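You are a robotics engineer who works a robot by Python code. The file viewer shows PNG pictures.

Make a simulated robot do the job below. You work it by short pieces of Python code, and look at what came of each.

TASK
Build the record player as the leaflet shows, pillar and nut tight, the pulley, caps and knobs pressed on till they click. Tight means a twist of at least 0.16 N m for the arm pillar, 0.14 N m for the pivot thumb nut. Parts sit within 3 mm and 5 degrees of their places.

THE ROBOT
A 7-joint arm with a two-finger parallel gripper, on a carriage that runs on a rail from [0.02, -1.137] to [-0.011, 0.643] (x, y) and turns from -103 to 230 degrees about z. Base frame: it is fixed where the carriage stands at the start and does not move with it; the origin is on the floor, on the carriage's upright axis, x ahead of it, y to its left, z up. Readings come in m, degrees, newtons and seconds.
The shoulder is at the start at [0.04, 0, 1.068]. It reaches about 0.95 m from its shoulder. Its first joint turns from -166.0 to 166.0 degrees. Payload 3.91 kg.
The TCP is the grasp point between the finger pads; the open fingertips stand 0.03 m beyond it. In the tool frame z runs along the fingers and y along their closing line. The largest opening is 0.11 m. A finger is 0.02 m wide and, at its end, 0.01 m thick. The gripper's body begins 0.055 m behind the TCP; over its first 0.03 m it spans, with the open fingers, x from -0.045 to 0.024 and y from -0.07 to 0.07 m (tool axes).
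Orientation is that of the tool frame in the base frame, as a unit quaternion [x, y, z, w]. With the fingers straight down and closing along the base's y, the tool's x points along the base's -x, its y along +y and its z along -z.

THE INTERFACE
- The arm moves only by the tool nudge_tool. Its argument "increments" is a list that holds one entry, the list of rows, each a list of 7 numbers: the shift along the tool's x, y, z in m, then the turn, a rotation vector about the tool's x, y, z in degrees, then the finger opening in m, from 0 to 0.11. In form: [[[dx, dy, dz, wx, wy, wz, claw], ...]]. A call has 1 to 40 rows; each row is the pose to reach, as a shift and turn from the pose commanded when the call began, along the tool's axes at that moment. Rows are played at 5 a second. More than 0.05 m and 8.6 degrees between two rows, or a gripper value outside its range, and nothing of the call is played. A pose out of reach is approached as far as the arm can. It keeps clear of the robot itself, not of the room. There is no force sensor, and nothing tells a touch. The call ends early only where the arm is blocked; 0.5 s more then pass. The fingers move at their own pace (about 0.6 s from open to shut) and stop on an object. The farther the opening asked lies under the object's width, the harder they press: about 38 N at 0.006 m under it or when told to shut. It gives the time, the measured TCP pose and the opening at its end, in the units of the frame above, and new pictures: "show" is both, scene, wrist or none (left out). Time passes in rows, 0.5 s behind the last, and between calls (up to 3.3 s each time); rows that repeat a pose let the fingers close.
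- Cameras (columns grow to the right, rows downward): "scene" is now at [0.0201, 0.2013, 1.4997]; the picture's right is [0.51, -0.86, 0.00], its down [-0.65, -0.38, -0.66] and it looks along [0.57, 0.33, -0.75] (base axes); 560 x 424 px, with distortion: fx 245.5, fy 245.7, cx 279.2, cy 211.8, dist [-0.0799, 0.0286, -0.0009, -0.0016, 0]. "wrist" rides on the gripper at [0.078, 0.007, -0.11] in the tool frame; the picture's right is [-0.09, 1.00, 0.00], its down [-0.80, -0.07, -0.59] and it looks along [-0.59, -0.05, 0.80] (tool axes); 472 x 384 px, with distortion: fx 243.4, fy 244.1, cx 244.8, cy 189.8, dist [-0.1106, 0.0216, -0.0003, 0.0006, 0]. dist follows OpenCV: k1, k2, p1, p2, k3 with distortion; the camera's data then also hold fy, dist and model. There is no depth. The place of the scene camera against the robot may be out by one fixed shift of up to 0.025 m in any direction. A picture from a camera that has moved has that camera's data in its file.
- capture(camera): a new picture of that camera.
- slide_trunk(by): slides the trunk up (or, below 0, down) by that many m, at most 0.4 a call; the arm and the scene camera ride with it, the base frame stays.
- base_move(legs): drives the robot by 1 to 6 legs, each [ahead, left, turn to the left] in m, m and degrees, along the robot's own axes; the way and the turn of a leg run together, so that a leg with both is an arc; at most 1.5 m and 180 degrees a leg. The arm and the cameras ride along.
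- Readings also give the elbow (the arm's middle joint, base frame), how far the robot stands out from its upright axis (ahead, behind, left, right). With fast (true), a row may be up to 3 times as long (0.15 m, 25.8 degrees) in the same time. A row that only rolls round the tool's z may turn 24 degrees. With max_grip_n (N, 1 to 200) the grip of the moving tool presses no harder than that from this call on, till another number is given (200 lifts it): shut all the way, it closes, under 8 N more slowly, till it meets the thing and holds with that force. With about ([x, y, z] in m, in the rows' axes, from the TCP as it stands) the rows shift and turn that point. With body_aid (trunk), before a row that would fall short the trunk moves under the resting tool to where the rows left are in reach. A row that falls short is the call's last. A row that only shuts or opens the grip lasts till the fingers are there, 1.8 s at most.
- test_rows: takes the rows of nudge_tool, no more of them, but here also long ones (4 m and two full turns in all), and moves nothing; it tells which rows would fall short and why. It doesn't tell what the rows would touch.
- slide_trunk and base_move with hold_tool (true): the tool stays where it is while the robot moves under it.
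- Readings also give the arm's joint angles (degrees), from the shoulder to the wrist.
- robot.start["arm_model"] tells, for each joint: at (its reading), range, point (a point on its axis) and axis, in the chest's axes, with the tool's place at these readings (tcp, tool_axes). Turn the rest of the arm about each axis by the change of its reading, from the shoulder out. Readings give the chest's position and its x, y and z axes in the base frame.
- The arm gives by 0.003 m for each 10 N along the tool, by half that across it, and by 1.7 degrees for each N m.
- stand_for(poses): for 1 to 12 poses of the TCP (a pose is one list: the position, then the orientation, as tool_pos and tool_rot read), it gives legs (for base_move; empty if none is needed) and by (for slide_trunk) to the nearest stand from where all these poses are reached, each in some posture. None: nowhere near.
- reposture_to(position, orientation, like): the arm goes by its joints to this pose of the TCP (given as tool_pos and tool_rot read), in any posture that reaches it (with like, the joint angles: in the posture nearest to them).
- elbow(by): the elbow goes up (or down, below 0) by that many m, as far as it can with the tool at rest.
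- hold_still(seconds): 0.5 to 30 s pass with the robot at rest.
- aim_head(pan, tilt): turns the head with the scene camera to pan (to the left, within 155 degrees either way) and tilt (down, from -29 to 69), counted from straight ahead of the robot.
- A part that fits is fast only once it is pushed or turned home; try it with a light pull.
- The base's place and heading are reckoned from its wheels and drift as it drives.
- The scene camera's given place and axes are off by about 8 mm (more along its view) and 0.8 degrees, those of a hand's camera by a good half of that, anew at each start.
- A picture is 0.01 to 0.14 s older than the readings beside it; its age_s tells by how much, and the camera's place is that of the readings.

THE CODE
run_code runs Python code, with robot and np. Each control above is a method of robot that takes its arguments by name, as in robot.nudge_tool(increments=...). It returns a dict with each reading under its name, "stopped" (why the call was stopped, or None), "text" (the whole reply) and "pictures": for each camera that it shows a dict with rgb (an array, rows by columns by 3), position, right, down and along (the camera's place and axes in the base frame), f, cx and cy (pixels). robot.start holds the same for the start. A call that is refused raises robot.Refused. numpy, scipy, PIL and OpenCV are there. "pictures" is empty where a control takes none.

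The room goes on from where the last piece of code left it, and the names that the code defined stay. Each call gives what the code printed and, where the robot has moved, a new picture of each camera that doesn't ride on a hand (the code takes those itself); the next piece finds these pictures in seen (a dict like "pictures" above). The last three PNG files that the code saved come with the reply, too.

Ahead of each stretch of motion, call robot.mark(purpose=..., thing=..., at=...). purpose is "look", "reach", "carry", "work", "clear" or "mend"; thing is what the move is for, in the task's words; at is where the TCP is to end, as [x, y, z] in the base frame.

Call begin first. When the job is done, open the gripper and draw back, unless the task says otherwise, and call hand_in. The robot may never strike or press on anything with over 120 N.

Request:
begin()

```text
The code runs in /workdir/runs/start0.
t: 0.0
tool_pos: [0.4608, 0.0665, 1.0663]
tool_rot: [0.0, 1.0, 0.001, 0.0]
finger_gap: 0.1101
joint angles: [-8.1, 9.9, 1.1, 113.0, -0.2, 57.1, 9.3]
elbow: [0.1414, 0.0177, 1.4357]
trunk travel left (down, up): [-0.513, 0.077]
robot x, y, heading: [0.0008, 0.001, 0.1]
stands out: [0.51, 0.209, 0.855, 1.349]
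chest position: [0.0004, -0.0006, 1.0676]
chest axes: [[1.0, 0.0, 0.0], [0.0, 1.0, 0.0], [0.0, 0.0, 1.0]]
head pan, tilt: [30.4, 48.8]
at 0 s; pictures: scene
```

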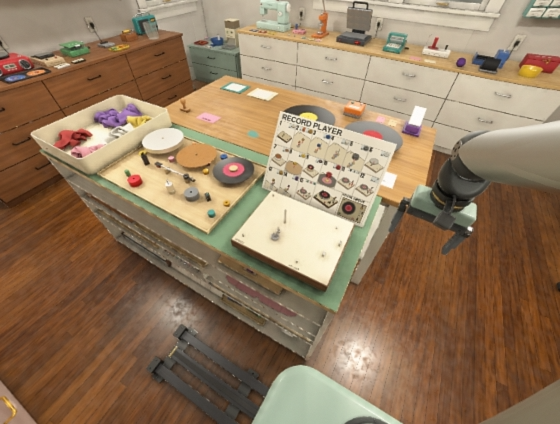

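```python
import json
from PIL import Image
def pr(d,ind=0):
    for k,v in d.items():
        if isinstance(v,dict):
            print(' '*ind+k+':'); pr(v,ind+2)
        elif isinstance(v,np.ndarray) and v.size>50: print(' '*ind+k,v.shape)
        else: print(' '*ind+k,v)
pr(robot.start)
r=robot.capture(camera='scene'); pr(r)
im=Image.fromarray(r['pictures']['scene']['rgb']); im.crop((20,80,440,330)).resize((1680,1000),Image.LANCZOS).save('a.png')
w=robot.capture(camera='wrist'); pr(w)
Image.fromarray(w['pictures']['wrist']['rgb']).resize((944,768),Image.LANCZOS).save('b.png')
print([x for x in dir(robot) if not x.startswith('_')])
```

```text
stopped None
text t: 0.0
tool_pos: [0.4608, 0.0665, 1.0663]
tool_rot: [0.0, 1.0, 0.001, 0.0]
finger_gap: 0.1101
joint angles: [-8.1, 9.9, 1.1, 113.0, -0.2, 57.1, 9.3]
elbow: [0.1414, 0.0177, 1.4357]
trunk travel left (down, up): [-0.513, 0.077]
robot x, y, heading: [0.0008, 0.001, 0.1]
stands out: [0.51, 0.209, 0.855, 1.349]
chest position: [0.0004, -0.0006, 1.0676]
chest axes: [[1.0, 0.0, 0.0], [0.0, 1.0, 0.0], [0.0, 0.0, 1.0]]
head pan, tilt: [30.4, 48.8]
t 0.0
tool_pos [0.4608, 0.0665, 1.0663]
tool_rot [0.0, 1.0, 0.001, 0.0]
finger_gap 0.1101
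joint angles [-8.1, 9.9, 1.1, 113.0, -0.2, 57.1, 9.3]
elbow [0.1414, 0.0177, 1.4357]
trunk travel left (down, up) [-0.513, 0.077]
robot x, y, heading [0.0008, 0.001, 0.1]
stands out [0.51, 0.209, 0.855, 1.349]
chest position [0.0004, -0.0006, 1.0676]
chest axes [[1.0, 0.0, 0.0], [0.0, 1.0, 0.0], [0.0, 0.0, 1.0]]
head pan, tilt [30.4, 48.8]
pictures:
  scene:
    position [0.0201 0.2013 1.4997]
    right [ 0.5058 -0.8627  0.    ]
    down [-0.6489 -0.3805 -0.6589]
    along [ 0.5684  0.3333 -0.7522]
    f 245.5
    cx 279.2
    cy 211.8
    fy 245.7
    dist [-0.0799  0.0286 -0.0009 -0.0016  0.    ]
    model radial
    age_s 0.034
    rgb (424, 560, 3)
  wrist:
    position [0.3818 0.0746 1.1758]
    right [ 8.740e-02  9.962e-01 -5.000e-04]
    down [ 0.8007 -0.0699  0.595 ]
    along [ 0.5927 -0.0523 -0.8038]
    f 243.4
    cx 244.8
    cy 189.8
    fy 244.1
    dist [-0.1106  0.0216 -0.0003  0.0006  0.    ]
    model radial
    age_s 0.025
    rgb (384, 472, 3)
arm_model:
  at [-8.1, 9.95, 1.13, 112.96, -0.23, 57.08, 9.34]
  range [[-164.0, 164.0], [-84.0, 118.0], [-147.0, 147.0], [2.0, 147.0], [-164.0, 164.0], [-115.0, 115.0], [-172.0, 172.0]]
  point [[0.04, 0.0, -0.16], [0.04, 0.0, 0.0], [0.0595, 0.0028, 0.1123], [0.1417, 0.0152, 0.3678], [0.2575, 0.0341, 0.3369], [0.4602, 0.0675, 0.2039], [0.4603, 0.0675, 0.1339]]
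  axis [[0.0, 0.0, -1.0], [-0.141, 0.99, 0.0], [0.171, 0.0244, 0.985], [-0.1602, 0.9871, 0.0034], [0.8284, 0.1363, -0.5433], [-0.1623, 0.9867, 0.0001], [0.0001, 0.0001, -1.0]]
  slides [False, False, False, False, False, False, False]
  tcp [0.4603, 0.0675, -0.0011]
  tool_axes [[-1.0, 0.0, -0.0001], [0.0, 1.0, 0.0001], [0.0001, 0.0001, -1.0]]
stopped None
text taken
taken 
pictures:
  scene:
    position [0.0201 0.2013 1.4997]
    right [ 0.5058 -0.8627  0.    ]
    down [-0.6489 -0.3805 -0.6589]
    along [ 0.5684  0.3333 -0.7522]
    f 245.5
    cx 279.2
    cy 211.8
    fy 245.7
    dist [-0.0799  0.0286 -0.0009 -0.0016  0.    ]
    model radial
    age_s 0.034
    rgb (424, 560, 3)
stopped None
text taken
taken 
pictures:
  wrist:
    position [0.3818 0.0746 1.1758]
    right [ 8.740e-02  9.962e-01 -5.000e-04]
    down [ 0.8007 -0.0699  0.595 ]
    along [ 0.5927 -0.0523 -0.8038]
    f 243.4
    cx 244.8
    cy 189.8
    fy 244.1
    dist [-0.1106  0.0216 -0.0003  0.0006  0.    ]
    model radial
    age_s 0.025
    rgb (384, 472, 3)
['Refused', 'start']
at 0 s; pictures: a.png, b.png
```

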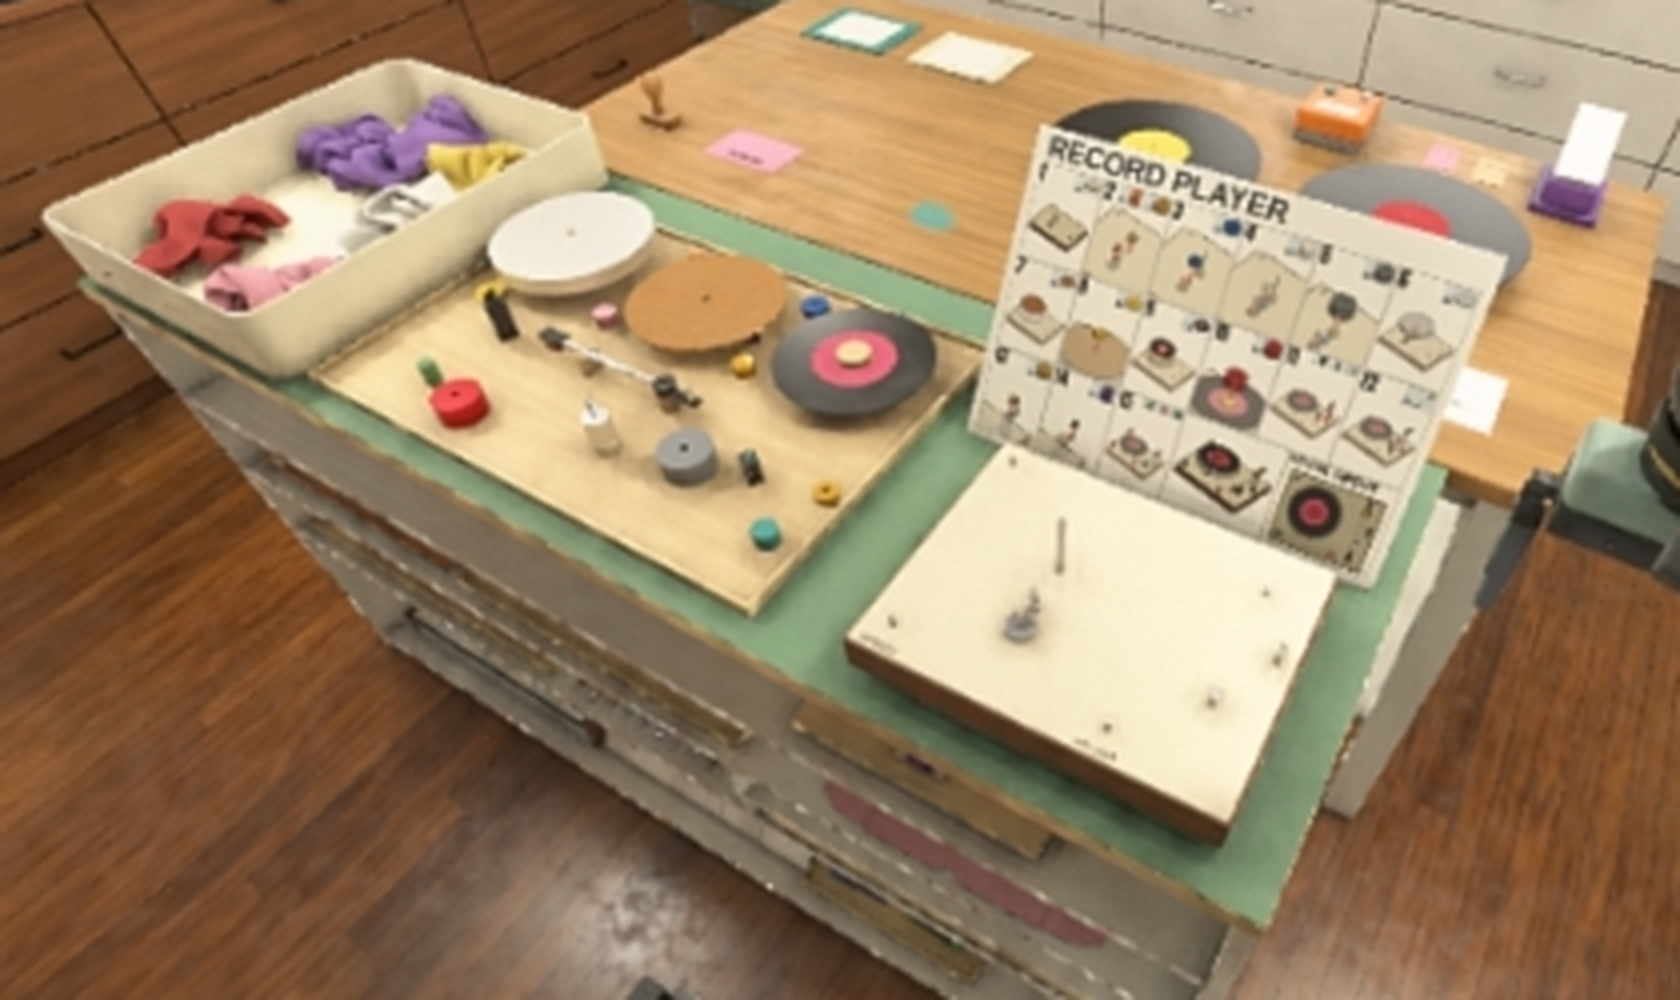

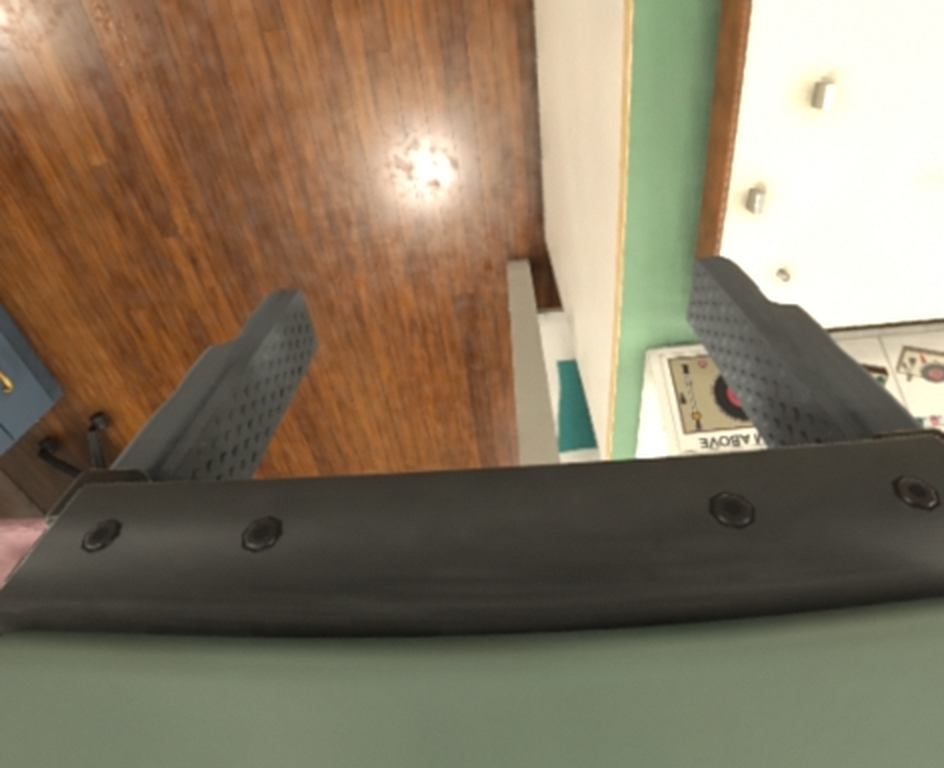

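```python
import cv2, pickle
from scipy.spatial.transform import Rotation as Rot, Slerp
from scipy.optimize import least_squares
from PIL import ImageDraw
np.set_printoptions(precision=4,suppress=True,linewidth=160)
def Kof(p): return np.array([[p['f'],0,p['cx']],[0,p['fy'],p['cy']],[0,0,1.]])
def Rof(p):
    M=np.array([p['right'],p['down'],p['along']],float).T
    U,S,V=np.linalg.svd(M); return U@V
def ray(p,uv):
    uv=np.array(uv,float).reshape(-1,1,2)
    n=cv2.undistortPointsIter(uv,Kof(p),np.array(p['dist'],float),None,None,(3,100,1e-10)).reshape(-1,2)
    d=np.c_[n,np.ones(len(n))]@Rof(p).T
    return d/np.linalg.norm(d,axis=1)[:,None]
def onz(p,uv,z):
    d=ray(p,uv); o=np.array(p['position'],float)
    return (o+d*((z-o[2])/d[:,2])[:,None]).squeeze()
def proj(p,X):
    X=np.array(X,float).reshape(-1,3); c=(X-np.array(p['position']))@Rof(p)
    x=c[:,0]/c[:,2]; y=c[:,1]/c[:,2]; k1,k2,p1,p2,k3=p['dist']; r2=x*x+y*y
    g=1+k1*r2+k2*r2*r2+k3*r2**3
    xd=x*g+2*p1*x*y+p2*(r2+2*x*x); yd=y*g+p1*(r2+2*y*y)+2*p2*x*y
    return np.c_[xd*p['f']+p['cx'],yd*p['fy']+p['cy']].squeeze()
def tri(obs):
    A=np.zeros((3,3));b=np.zeros(3)
    for p,uv in obs:
        d=ray(p,uv)[0];M=np.eye(3)-np.outer(d,d);A+=M;b+=M@np.array(p['position'])
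    X=np.linalg.solve(A,b)
    return X,[np.round(proj(p,X)-np.array(uv),1) for p,uv in obs]
def crop(p,box,s,name,grid=0,pts=None,rot=False):
    rgb=p['rgb'] if isinstance(p,dict) else p
    im=Image.fromarray(rgb).crop(box); im=im.resize((im.width*s,im.height*s),Image.BICUBIC)
    d=ImageDraw.Draw(im)
    if grid:
        for u in range((box[0]//grid+1)*grid,box[2],grid):
            x=(u-box[0]+.5)*s; d.line([(x,0),(x,8)],fill=(0,0,255)); d.text((x+2,8),str(u),fill=(0,0,255))
        for v in range((box[1]//grid+1)*grid,box[3],grid):
            y=(v-box[1]+.5)*s; d.line([(0,y),(8,y)],fill=(0,0,255)); d.text((10,y-5),str(v),fill=(0,0,255))
    if pts is not None:
        for u,v in np.array(pts).reshape(-1,2):
            x=(u-box[0]+.5)*s;y=(v-box[1]+.5)*s; d.ellipse([x-1.5,y-1.5,x+1.5,y+1.5],fill=(255,0,255))
    if rot: im=im.rotate(180)
    im.save(name)
S0=r['pictures']['scene'];W0=w['pictures']['wrist']
def a2s(x,y): return (20+x/4-.5,80+y/4-.5)
for nm,s,wv in [('knob1',a2s(1213,700),(822/2-.5,97/2-.5)),('knob2',a2s(1279,657),(755/2-.5,200/2-.5)),('hole',a2s(1266,593),(783/2-.5,274/2-.5)),('leafc',a2s(1372,588),(647/2-.5,349/2-.5))]:
    print(nm,tri([(S0,s),(W0,wv)]))
crop(S0,(250,100,410,235),8,'a.png')
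```

```text
knob1 (array([0.4267, 0.2831, 0.8463]), [array([0.4, 1.5]), array([2.6, 2.6])])
knob2 (array([0.4929, 0.2539, 0.8411]), [array([0.3, 1.5]), array([2.2, 2.5])])
hole (array([0.5521, 0.2892, 0.8377]), [array([0., 1.]), array([1.1, 1.8])])
leafc (array([0.6633, 0.2119, 0.7672]), [array([0.1, 1.4]), array([1.5, 2.3])])
at 0 s; pictures: a.png
```

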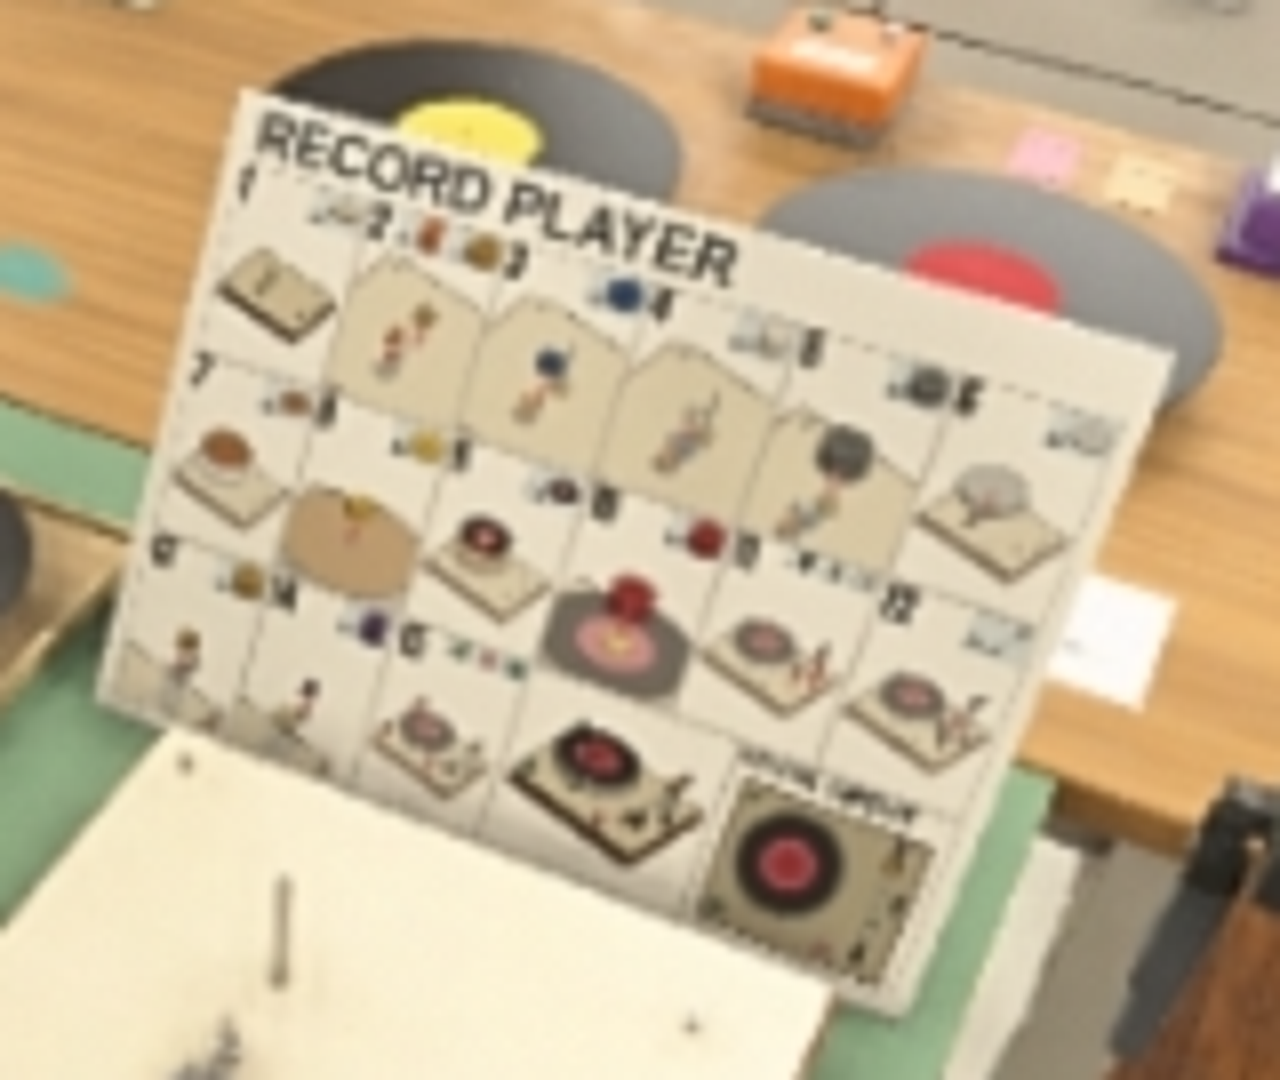

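```python
def b2s(x,y): return (250+x/8-.5,100+y/8-.5)
BL,BR,TL,TR=b2s(98,700),b2s(897,1018),b2s(245,88),b2s(1175,353)
for zt in (0.77,0.785):
    a=onz(S0,BL,zt);b=onz(S0,BR,zt);print(a,b,np.linalg.norm(a-b))
    for z in (1.0,1.03,1.06,1.09):
        c=onz(S0,TL,z);d=onz(S0,TR,z);print(z,c,d,np.linalg.norm(c-d))
print('plinth',[onz(S0,a2s(*q),0.835) for q in [(846,637),(1228,825),(1335,570),(1003,447)]])
print('tray',[onz(S0,a2s(*q),0.785) for q in [(310,375),(752,605),(985,345),(560,200)]])
for n,q in dict(motor=(1020,628),spindle=(1059,572),k3=(893,623),k4=(1106,728),x=(1013,462)).items(): print(n,onz(S0,a2s(*q),0.835))
for n,q in dict(platter=(571,233),mat=(706,298),rec=(853,352),red=(458,395),grey=(685,450),white=(597,420),teal=(765,530),nut1=(826,490),nut2=(742,362),blue=(816,305),pink=(605,314),green=(430,370),black=(500,315),yellow=(490,290),dark=(750,465),arm=(668,390),head=(553,338)).items(): print(n,onz(S0,a2s(*q),0.80))
```

```text
[0.6565 0.6622 0.77  ] [0.6645 0.217  0.77  ] 0.4452538584841598
1.0 [0.9009 0.7128 1.    ] [0.9045 0.2182 1.    ] 0.4945662770960754
1.03 [0.848  0.6821 1.03  ] [0.8514 0.2172 1.03  ] 0.4648744853952903
1.06 [0.7951 0.6513 1.06  ] [0.7983 0.2162 1.06  ] 0.43518269369450524
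1.09 [0.7422 0.6206 1.09  ] [0.7452 0.2152 1.09  ] 0.4054909019937203
[0.6434 0.6527 0.785 ] [0.6513 0.2167 0.785 ] 0.43610104516736886
1.0 [0.9009 0.7128 1.    ] [0.9045 0.2182 1.    ] 0.4945662770960754
1.03 [0.848  0.6821 1.03  ] [0.8514 0.2172 1.03  ] 0.4648744853952903
1.06 [0.7951 0.6513 1.06  ] [0.7983 0.2162 1.06  ] 0.43518269369450524
1.09 [0.7422 0.6206 1.09  ] [0.7452 0.2152 1.09  ] 0.4054909019937203
plinth [array([0.3403, 0.5731, 0.835 ]), array([0.3476, 0.2356, 0.835 ]), array([0.6126, 0.248 , 0.835 ]), array([0.5963, 0.5794, 0.835 ])]
tray [array([0.3356, 1.3729, 0.785 ]), array([0.3487, 0.6969, 0.785 ]), array([0.7736, 0.7154, 0.785 ]), array([0.7512, 1.4145, 0.785 ])]
motor [0.4208 0.4543 0.835 ]
spindle [0.4887 0.4558 0.835 ]
k3 [0.3716 0.548  0.835 ]
k4 [0.3737 0.3488 0.835 ]
x [0.5836 0.5603 0.835 ]
platter [0.6849 1.3087 0.8   ]
mat [0.6657 1.0464 0.8   ]
rec [0.6721 0.827  0.8   ]
red [0.3939 1.1645 0.8   ]
grey [0.458  0.8799 0.8   ]
white [0.4439 0.9955 0.8   ]
teal [0.4162 0.7354 0.8   ]
nut1 [0.4871 0.7179 0.8   ]
nut2 [0.5954 0.9249 0.8   ]
blue [0.721  0.9204 0.8   ]
pink [0.5813 1.1312 0.8   ]
green [0.4057 1.2304 0.8   ]
black [0.5161 1.2438 0.8   ]
yellow [0.5444 1.298  0.8   ]
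dark [0.4755 0.8066 0.8   ]
arm [0.5181 0.9636 0.8   ]
head [0.5176 1.1503 0.8   ]
at 0 s; pictures: none, as the robot has not moved
```

```python
robot.mark(purpose='reach',thing='stand between the plinth and the parts tray',at=[0.45,0.70,1.066])
r=robot.base_move(legs=[[-0.011,0.635,0]])
print(r['text'])
ST=r
S1=r['pictures']['scene']; W1=robot.capture(camera='wrist')['pictures']['wrist']
print(S1['position'],W1['position'])
crop(S1,(140,100,560,400),4,'a.png',grid=20)
crop(W1,(0,0,472,250),3,'b.png',grid=20)
```

```text
t: 3.6
tool_pos: [0.4497, 0.6918, 1.0668]
tool_rot: [0.003, 1.0, 0.0, 0.0]
finger_gap: 0.1101
joint angles: [-8.1, 9.9, 1.1, 113.0, -0.2, 57.1, 9.4]
elbow: [0.1334, 0.64, 1.4364]
trunk travel left (down, up): [-0.513, 0.077]
robot x, y, heading: [-0.0096, 0.627, -0.4]
stands out: [0.51, 0.209, 0.278, 1.977]
chest position: [-0.0097, 0.6269, 1.0673]
chest axes: [[1.0, -0.0056, -0.0001], [0.0056, 1.0, 0.0001], [0.0001, -0.0001, 1.0]]
head pan, tilt: [30.4, 48.8]
[0.0104 0.8282 1.4997] [0.3712 0.6995 1.1753]
at 4 s; pictures: scene, a.png, b.png
```

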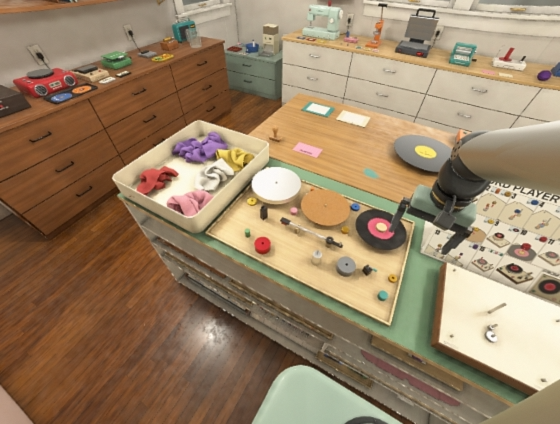

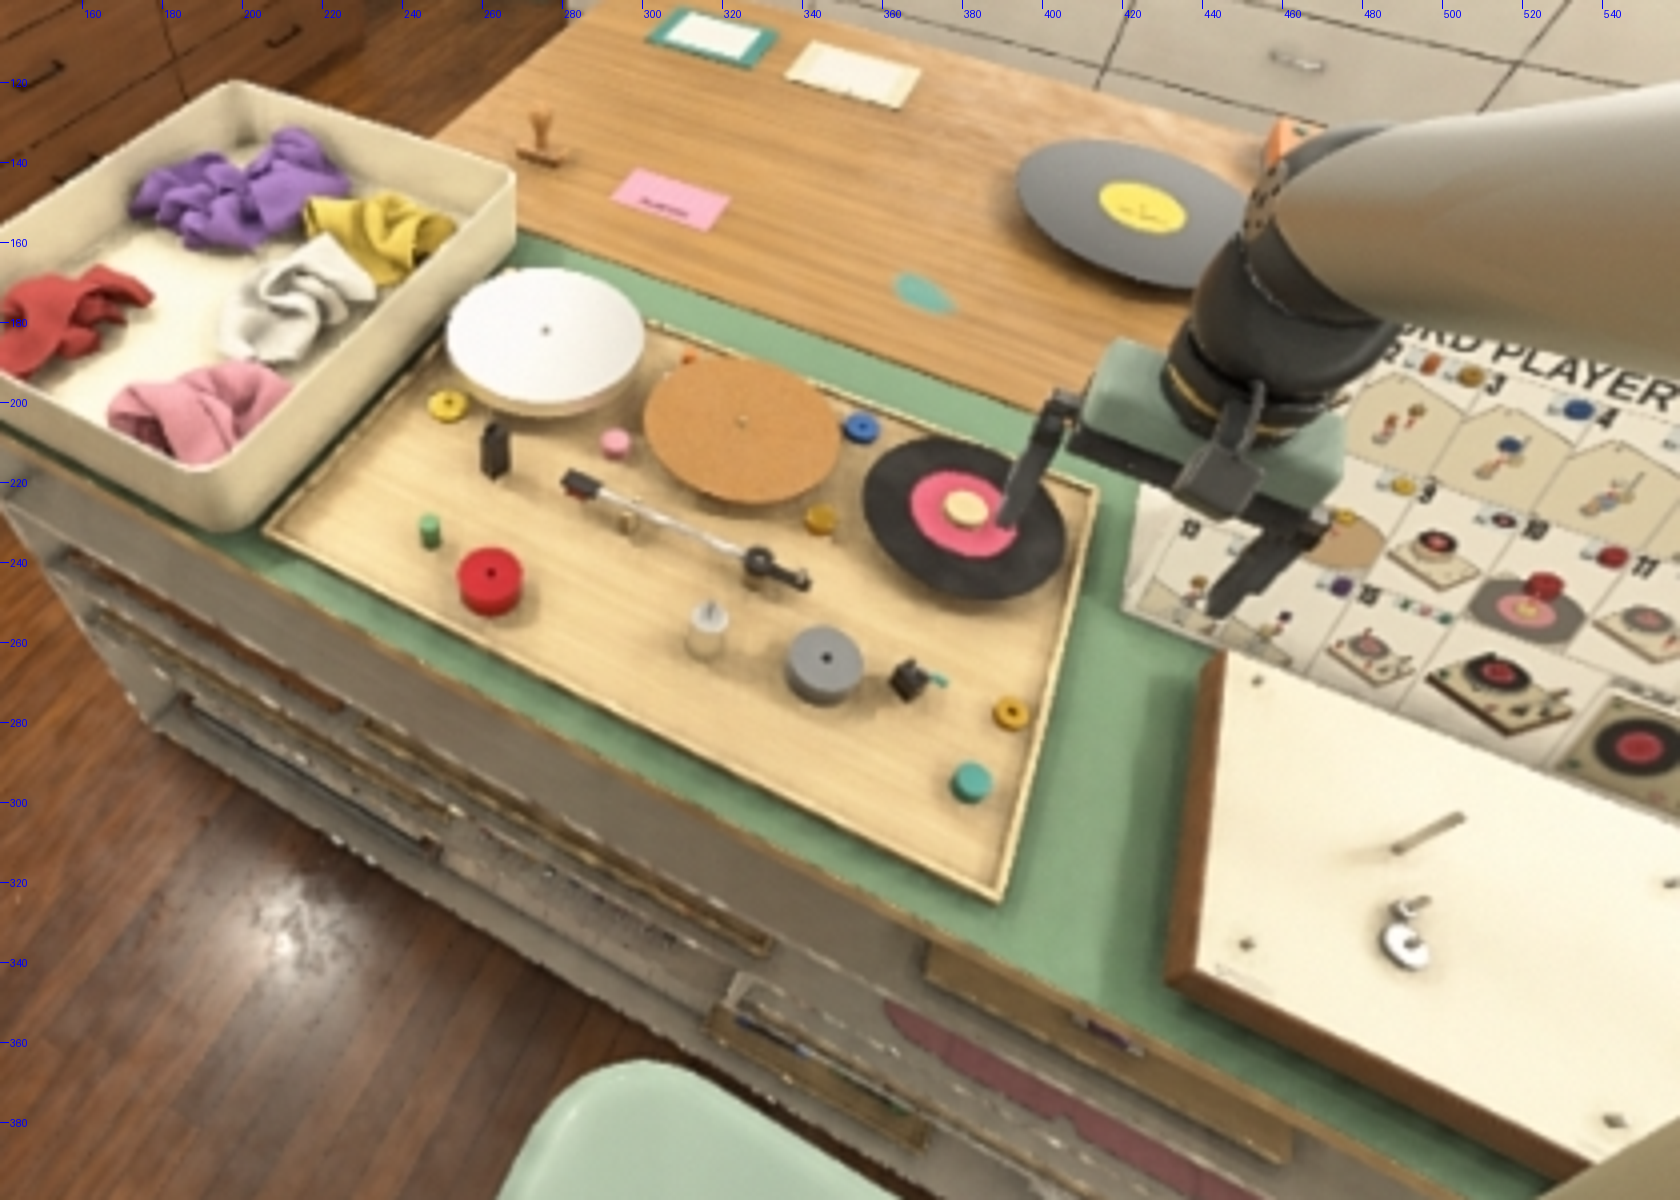

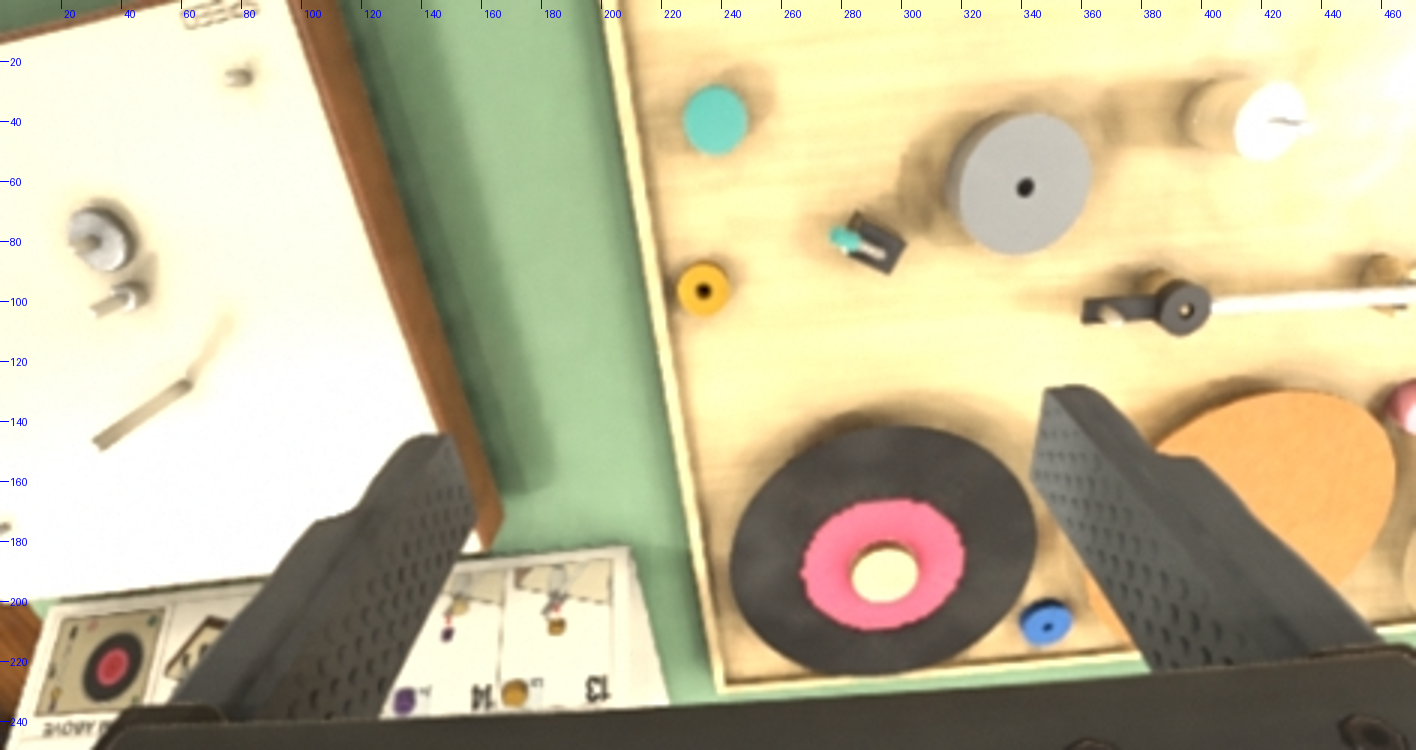

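```python
def c2s(x,y): return (140+x/4-.5,100+y/4-.5)
def w2s(x,y): return (x/3-.5,y/3-.5)
P={'platter':((571,233),(546,330),None),'mat':((706,298),(742,421),None),'rec':((853,352),(966,507),(885,574)),
'red':((458,395),(491,573),None),'grey':((685,448),(826,657),(1025,187)),'pillar':((595,412),(709,617),(1270,121)),
'teal':((765,529),(971,778),(716,120)),'nut1':((826,489),(1011,711),(704,290)),'nut2':((742,360),(820,517),None),'blue':((816,303),(862,425),(1047,626)),
'pink':((605,311),(615,439),None),'green':((427,364),(429,522),None),'yellow':((490,290),(448,403),None),'armpiv':((666,385),(758,560),(1185,310)),
'spintop':((1061,520),(1462,817),(98,445)),'spinbot':((1059,572),(1396,850),(187,385)),'k3':((893,623),(1246,944),(238,77)),'trayFR':((752,605),(1001,900),None),'trayBR':((985,345),(1096,488),(720,690)),'trayFL':((310,375),(266,531),None),'plFL':((846,637),(1197,968),None),'leafBL':((968,432),(1124,608),(629,548))}
for n,(a,b,c) in P.items():
    X,e=tri([(S0,a2s(*a)),(S1,c2s(*b))]); s=f'{n} S0S1 {X} {e}'
    if c: X,e=tri([(W1,w2s(*c)),(S1,c2s(*b))]); s+=f' | S1W1 {X} {e}'
    print(s)
crop(S1,(230,155,420,325),8,'a.png',grid=20)
```

```text
platter S0S1 [0.6118 1.1895 0.8738] [array([-0.1,  0.4]), array([ 0.2, -0.5])]
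mat S0S1 [0.6196 0.9876 0.8477] [array([-0.1,  0.3]), array([ 0.2, -0.4])]
rec S0S1 [0.6229 0.7813 0.8496] [array([-0.2,  0.5]), array([ 0.3, -0.6])] | S1W1 [0.6779 0.7746 0.7816] [array([1.2, 2. ]), array([0.1, 1.3])]
red S0S1 [0.3654 1.0951 0.8495] [array([-0.2,  0.4]), array([ 0.3, -0.5])]
grey S0S1 [0.4292 0.8366 0.8457] [array([-0.2,  0.4]), array([ 0.3, -0.6])] | S1W1 [0.4353 0.8308 0.8228] [array([4.8, 3.5]), array([1.2, 2.4])]
pillar S0S1 [0.4046 0.9249 0.8695] [array([-0.4,  0.8]), array([ 0.5, -1.1])] | S1W1 [0.4094 0.9238 0.8455] [array([3.7, 3.7]), array([0.5, 2.1])]
teal S0S1 [0.3967 0.711  0.832 ] [array([-0.3,  0.5]), array([ 0.3, -0.7])] | S1W1 [0.3961 0.6992 0.8239] [array([8.4, 1.7]), array([3.3, 2.5])]
nut1 S0S1 [0.4668 0.6973 0.8276] [array([-0.3,  0.6]), array([ 0.3, -0.7])] | S1W1 [0.4704 0.6847 0.8131] [array([7.1, 1.5]), array([3. , 2.3])]
nut2 S0S1 [0.5641 0.8884 0.8352] [array([-0.3,  0.8]), array([ 0.4, -1. ])]
blue S0S1 [0.6921 0.8921 0.8279] [array([-0.2,  0.6]), array([ 0.3, -0.7])] | S1W1 [0.7408 0.8967 0.7733] [array([0.2, 0.7]), array([-0.1,  0.4])]
pink S0S1 [0.5502 1.0808 0.8395] [array([-0.2,  0.5]), array([ 0.3, -0.7])]
green S0S1 [0.3809 1.166  0.851 ] [array([-0.2,  0.3]), array([ 0.2, -0.4])]
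yellow S0S1 [0.5143 1.2391 0.8361] [array([-0.2,  0.5]), array([ 0.3, -0.6])]
armpiv S0S1 [0.4844 0.9156 0.8493] [array([-0.3,  0.6]), array([ 0.3, -0.7])] | S1W1 [0.4955 0.9161 0.8226] [array([2. , 2.5]), array([0.2, 1.4])]
spintop S0S1 [0.4712 0.4469 0.9205] [array([-0.4,  0.9]), array([ 0.5, -1.1])] | S1W1 [0.4538 0.4591 0.9466] [array([ 3.5, -4.9]), array([ 2.8, -1.3])]
spinbot S0S1 [0.4712 0.4469 0.8574] [array([-0.2,  0.4]), array([ 0.2, -0.5])] | S1W1 [0.4553 0.4571 0.8864] [array([ 4.1, -4.2]), array([ 3.2, -0.9])]
k3 S0S1 [0.3559 0.5337 0.8618] [array([-0.2,  0.4]), array([ 0.2, -0.5])] | S1W1 [0.3508 0.5305 0.8768] [array([ 8.5, -3.5]), array([4.7, 0.4])]
trayFR S0S1 [0.3271 0.6684 0.8249] [array([-0.4,  0.7]), array([ 0.4, -1. ])]
trayBR S0S1 [0.7217 0.6811 0.831 ] [array([-0.2,  0.5]), array([ 0.3, -0.6])] | S1W1 [1.0007 0.6217 0.5604] [array([0.3, 0.7]), array([-0. ,  0.6])]
trayFL S0S1 [0.3113 1.2865 0.8372] [array([-0.1,  0.2]), array([ 0.2, -0.3])]
plFL S0S1 [0.3269 0.5587 0.8602] [array([-0.2,  0.3]), array([ 0.2, -0.4])]
leafBL S0S1 [0.6137 0.6328 0.815 ] [array([-0. ,  0.1]), array([ 0.1, -0.1])] | S1W1 [0.622  0.6194 0.8035] [array([5.5, 0.1]), array([3. , 1.5])]
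at 4 s; pictures: a.png
```

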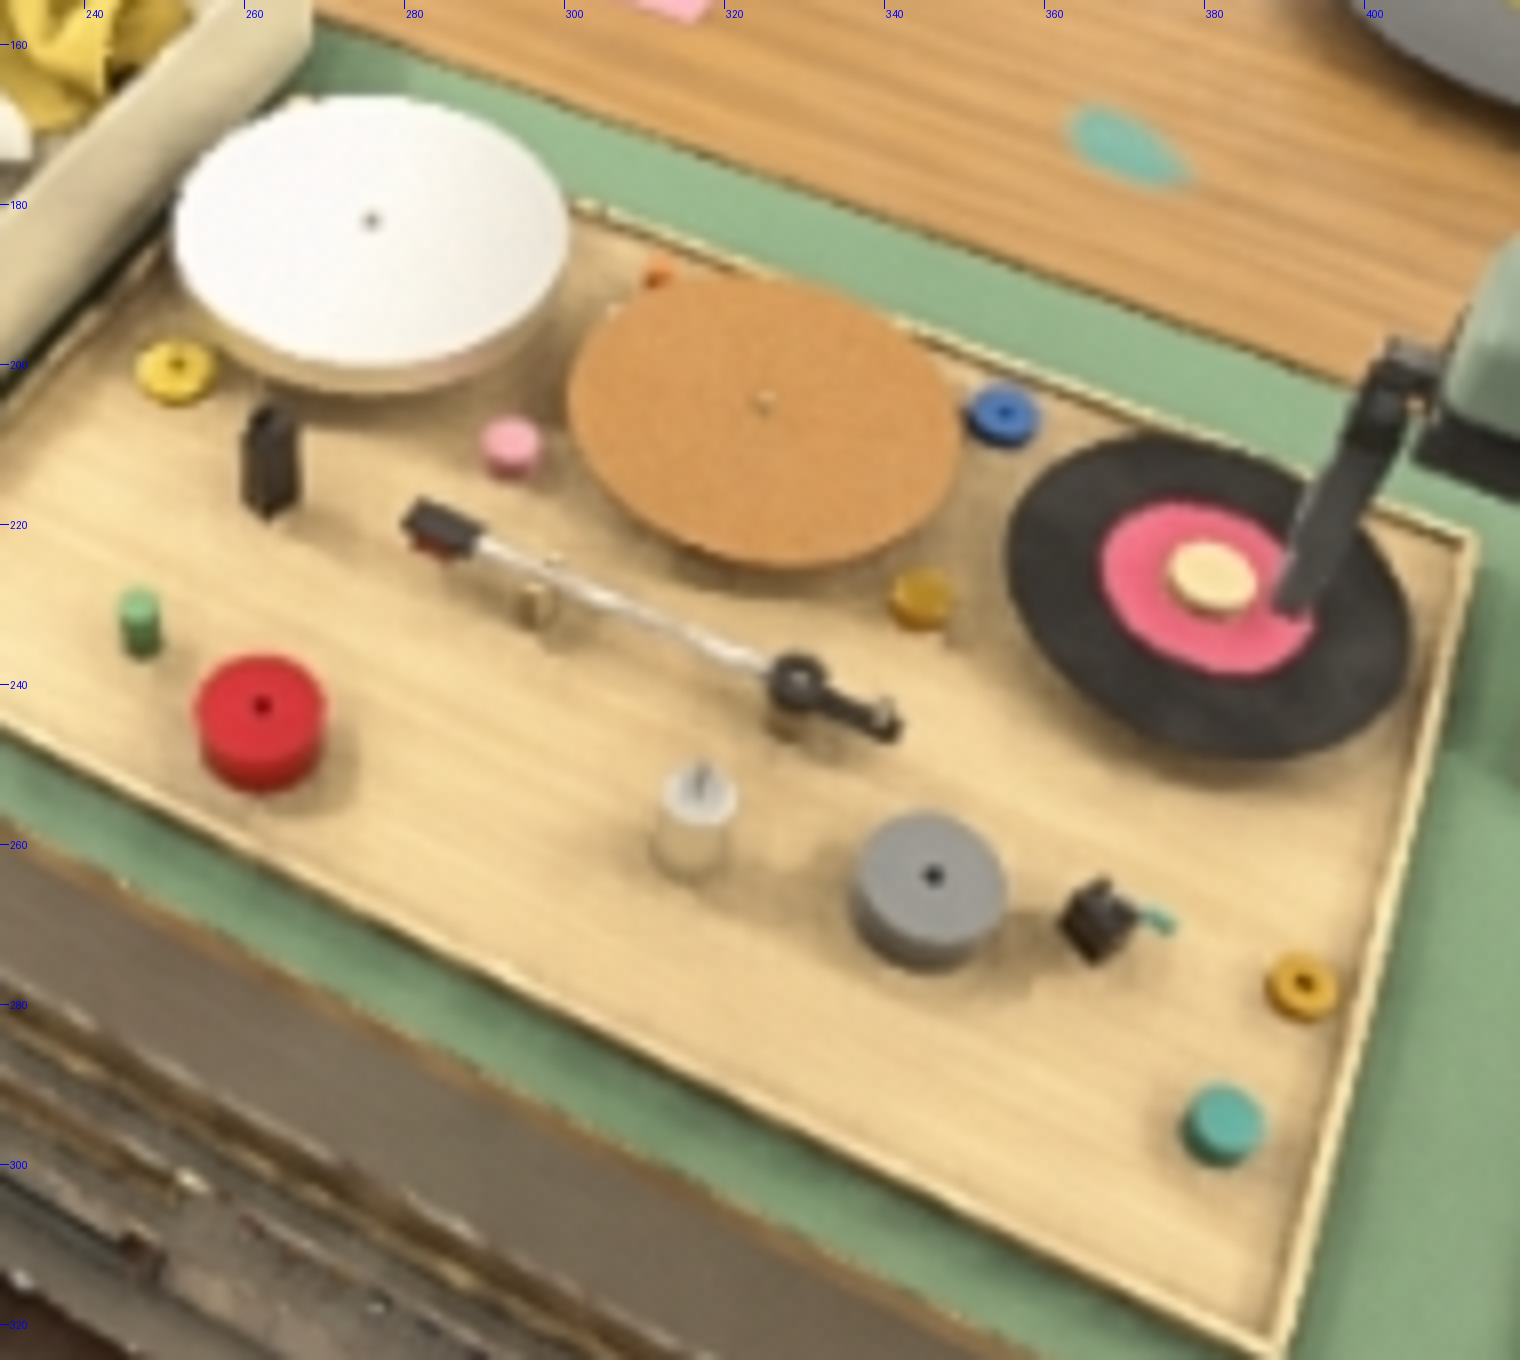

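```python
R0=Rot.from_quat([0,1,0,0])
def ori(yaw=0,tilt=0,tdir=None):
    # fingers down, turned by yaw about the vertical; leaned by tilt so that the tips point toward azimuth tdir (default: yaw)
    if tdir is None: tdir=yaw
    ax=np.array([np.sin(np.radians(tdir)),-np.cos(np.radians(tdir)),0])
    return Rot.from_rotvec(ax*np.radians(tilt))*Rot.from_euler('z',yaw,degrees=True)*R0
class C: pass
cur=C(); cur.p=np.array(ST['tool_pos']); cur.R=Rot.from_quat(ST['tool_rot']); cur.g=0.11
LOG=[]; PICS={}
def plan(wps,v=0.04,w=7.5,blend=0.04,ease=1.5,start=None):
    # wps: list of (pos,R,gap[,vmax]); returns list of (pos,R,gap)
    s=start or (cur.p,cur.R,cur.g)
    pts=[(np.array(s[0],float),s[1],s[2],v)]
    for q in wps:
        pts.append((np.array(q[0],float) if q[0] is not None else pts[-1][0], q[1] if q[1] is not None else pts[-1][1], q[2] if q[2] is not None else pts[-1][2], q[3] if len(q)>3 else v))
    n=len(pts)-1; N=200
    L=[np.linalg.norm(pts[i+1][0]-pts[i][0]) for i in range(n)]
    u=np.linspace(0,n,n*N+1)
    PP=np.array([np.interp(u,range(n+1),[q[0][k] for q in pts]) for k in range(3)]).T
    for i in range(1,n):
        b=min(blend,0.45*L[i-1],0.45*L[i])
        if b<1e-3: continue
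        a0=i-b/L[i-1]; a1=i+b/L[i]
        A=pts[i][0]+(pts[i-1][0]-pts[i][0])*b/L[i-1]; B=pts[i][0]+(pts[i+1][0]-pts[i][0])*b/L[i]
        m=(u>=a0)&(u<=a1); t=np.where(u[m]<i,0.5*(u[m]-a0)/(i-a0),0.5+0.5*(u[m]-i)/(a1-i))[:,None]
        PP[m]=(1-t)**2*A+2*t*(1-t)*pts[i][0]+t*t*B
    sl=Slerp(range(n+1),Rot.concatenate([q[1] for q in pts])); RR=sl(u)
    G=np.interp(u,range(n+1),[q[2] for q in pts])
    vv=np.array([pts[min(int(x+1e-9)+1,n)][3] for x in u[:-1]])
    dp=np.linalg.norm(np.diff(PP,axis=0),axis=1); da=np.degrees((RR[:-1].inv()*RR[1:]).magnitude())
    c=np.maximum(np.maximum(dp/vv,da/w),1e-6); T=np.r_[0,np.cumsum(c)]; tot=T[-1]
    e=min(ease,tot); nr=max(1,int(np.ceil(tot+e-1e-6))); vp=tot/(nr-e) if nr>e else None
    out=[]
    for k in range(1,nr+1):
        if vp is None or nr<2*e: x=k/nr; sv=tot*(x*x*(3-2*x)) if nr>2 else tot*x
        elif k<e: sv=vp*k*k/(2*e)
        elif k>nr-e: sv=tot-vp*(nr-k)**2/(2*e)
        else: sv=vp*(k-e/2)
        uu=np.interp(sv,T,u); uu=min(max(uu,0),n)
        out.append((np.array([np.interp(uu,u,PP[:,j]) for j in range(3)]),sl(uu),float(np.interp(uu,u,G))))
    out[-1]=(pts[-1][0],pts[-1][1],pts[-1][2])
    return out
def torows(poses):
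    return [[*map(float,cur.R.inv().apply(p-cur.p)),*map(float,np.degrees((cur.R.inv()*R).as_rotvec())),float(min(max(g,0),0.11))] for p,R,g in poses]
def test(wps):
    ps=[(np.array(q[0],float),q[1],q[2] if q[2] is not None else cur.g) for q in wps]
    print(robot.test_rows(increments=[torows(ps)])['text'])
def play(poses,name=None,show='wrist',verbose=True,**kw):
    global last
    for i in range(0,len(poses),40):
        ch=poses[i:i+40]; fin=i+40>=len(poses)
        r=robot.nudge_tool(increments=[torows(ch)],show=show if fin else 'none',**kw); last=r
        cur.p,cur.R,cur.g=np.array(ch[-1][0]),ch[-1][1],ch[-1][2]
        mp=np.array(r['tool_pos']);mR=Rot.from_quat(r['tool_rot'])
        LOG.append((name,cur.p.copy(),cur.R,cur.g,{k:v for k,v in r.items() if k!='pictures'}))
        if r['stopped']: print('STOPPED',r['stopped']); print(r['text']); break
    if verbose: print(name,'t',r['t'],'pos',mp,'err mm',np.round((mp-cur.p)*1e3,1),'rot err',np.round(np.degrees((mR*cur.R.inv()).as_rotvec()),2),'gap',r['finger_gap'],'J',r['joint angles'],'chest z',r['chest position'][2])
    if 'wrist' in r['pictures'] and name:
        p=r['pictures']['wrist']; p['tp']=mp; p['tR']=mR; p['cp']=cur.p.copy(); p['cR']=cur.R; p['gap']=r['finger_gap']; PICS[name]=p
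    if 'scene' in r['pictures'] and name: PICS['s_'+name]=r['pictures']['scene']
    return r
def go(wps,name=None,show='wrist',v=0.04,w=7.5,blend=0.04,ease=1.5,**kw):
    return play(plan(wps,v,w,blend,ease),name,show,**kw)
W1['tp']=np.array(ST['tool_pos']);W1['tR']=Rot.from_quat(ST['tool_rot']);PICS['W1']=W1
tgt=([0.575,0.41,1.06],ori(0,44),0.11)
test([tgt])
pl=plan([tgt]); print(len(pl)); print(np.array(torows(pl)))
```

```text
every row is in reach
10
[[ -0.005   -0.011    0.0003  -0.0052  -1.7255  -0.0128   0.11  ]
 [ -0.0187  -0.0413   0.001   -0.0194  -6.4706  -0.048    0.11  ]
 [ -0.0336  -0.0744   0.0018  -0.0349 -11.647   -0.0865   0.11  ]
 [ -0.0486  -0.1075   0.0026  -0.0505 -16.8235  -0.1249   0.11  ]
 [ -0.0635  -0.1405   0.0034  -0.066  -21.9999  -0.1634   0.11  ]
 [ -0.0784  -0.1736   0.0042  -0.0815 -27.1764  -0.2018   0.11  ]
 [ -0.0934  -0.2066   0.005   -0.0971 -32.3528  -0.2402   0.11  ]
 [ -0.1083  -0.2397   0.0058  -0.1126 -37.5293  -0.2787   0.11  ]
 [ -0.122   -0.27     0.0065  -0.1268 -42.2744  -0.3139   0.11  ]
 [ -0.127   -0.281    0.0068  -0.132  -43.9999  -0.3267   0.11  ]]
at 4 s; pictures: scene
```

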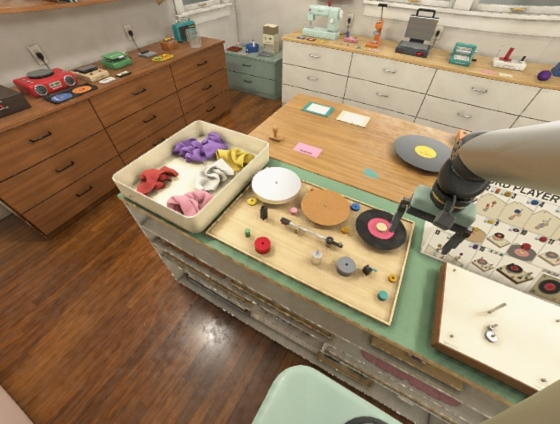

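```python
robot.mark(purpose='look',thing='leaflet',at=tgt[0])
go([tgt],'L1')
crop(PICS['L1'],(40,0,450,250),4,'a.png',rot=True)
```

```text
L1 t 6.0 pos [0.5747 0.4093 1.0598] err mm [-0.3 -0.7 -0.2] rot err [ 0.04  0.06 -0.11] gap 0.1101 J [43.5, 20.2, 18.4, 111.4, 54.9, 16.3, -77.6] chest z 1.0673
at 6 s; pictures: scene, a.png
```

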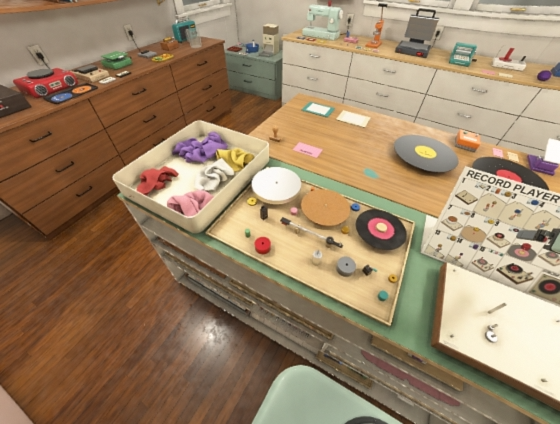

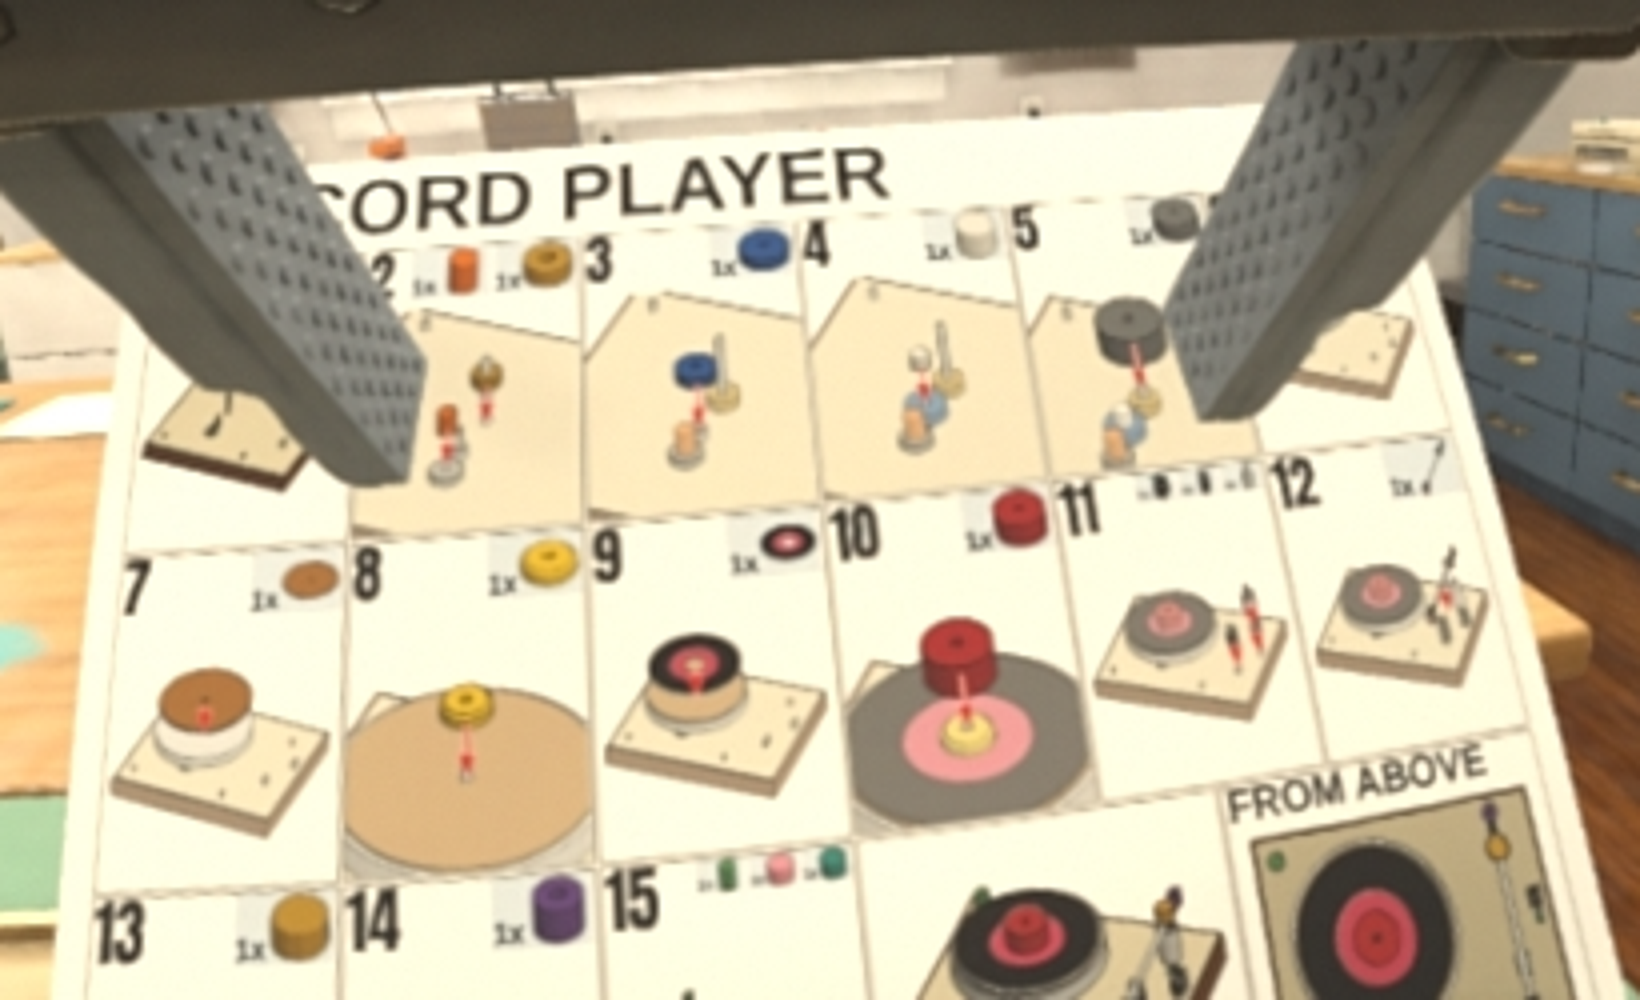

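```python
def l2s(x,y): return (40+(1640-x)/4-.5,(1000-y)/4-.5)
L1=PICS['L1']
for n,a,b in [('nuticon',(299,927),(515,692)),('purple',(558,908),(404,700)),('recc',(1376,937),(113,665))]:
    print(n,tri([(L1,l2s(*a)),(W1,w2s(*b))]))
print(L1['position'])
crop(L1,(60,0,220,140),9,'a.png',rot=True)
crop(L1,(160,110,370,200),7,'b.png',rot=True)
```

```text
nuticon (array([0.6507, 0.5475, 0.8853]), [array([-0.8,  5.7]), array([-0.1, -3.1])])
purple (array([0.6513, 0.4805, 0.8865]), [array([-0.2,  5.5]), array([ 0. , -2.9])])
recc (array([0.6328, 0.2724, 0.8625]), [array([1.7, 4.7]), array([-0.1, -2.3])])
[0.4428 0.4151 1.0838]
at 6 s; pictures: a.png, b.png
```

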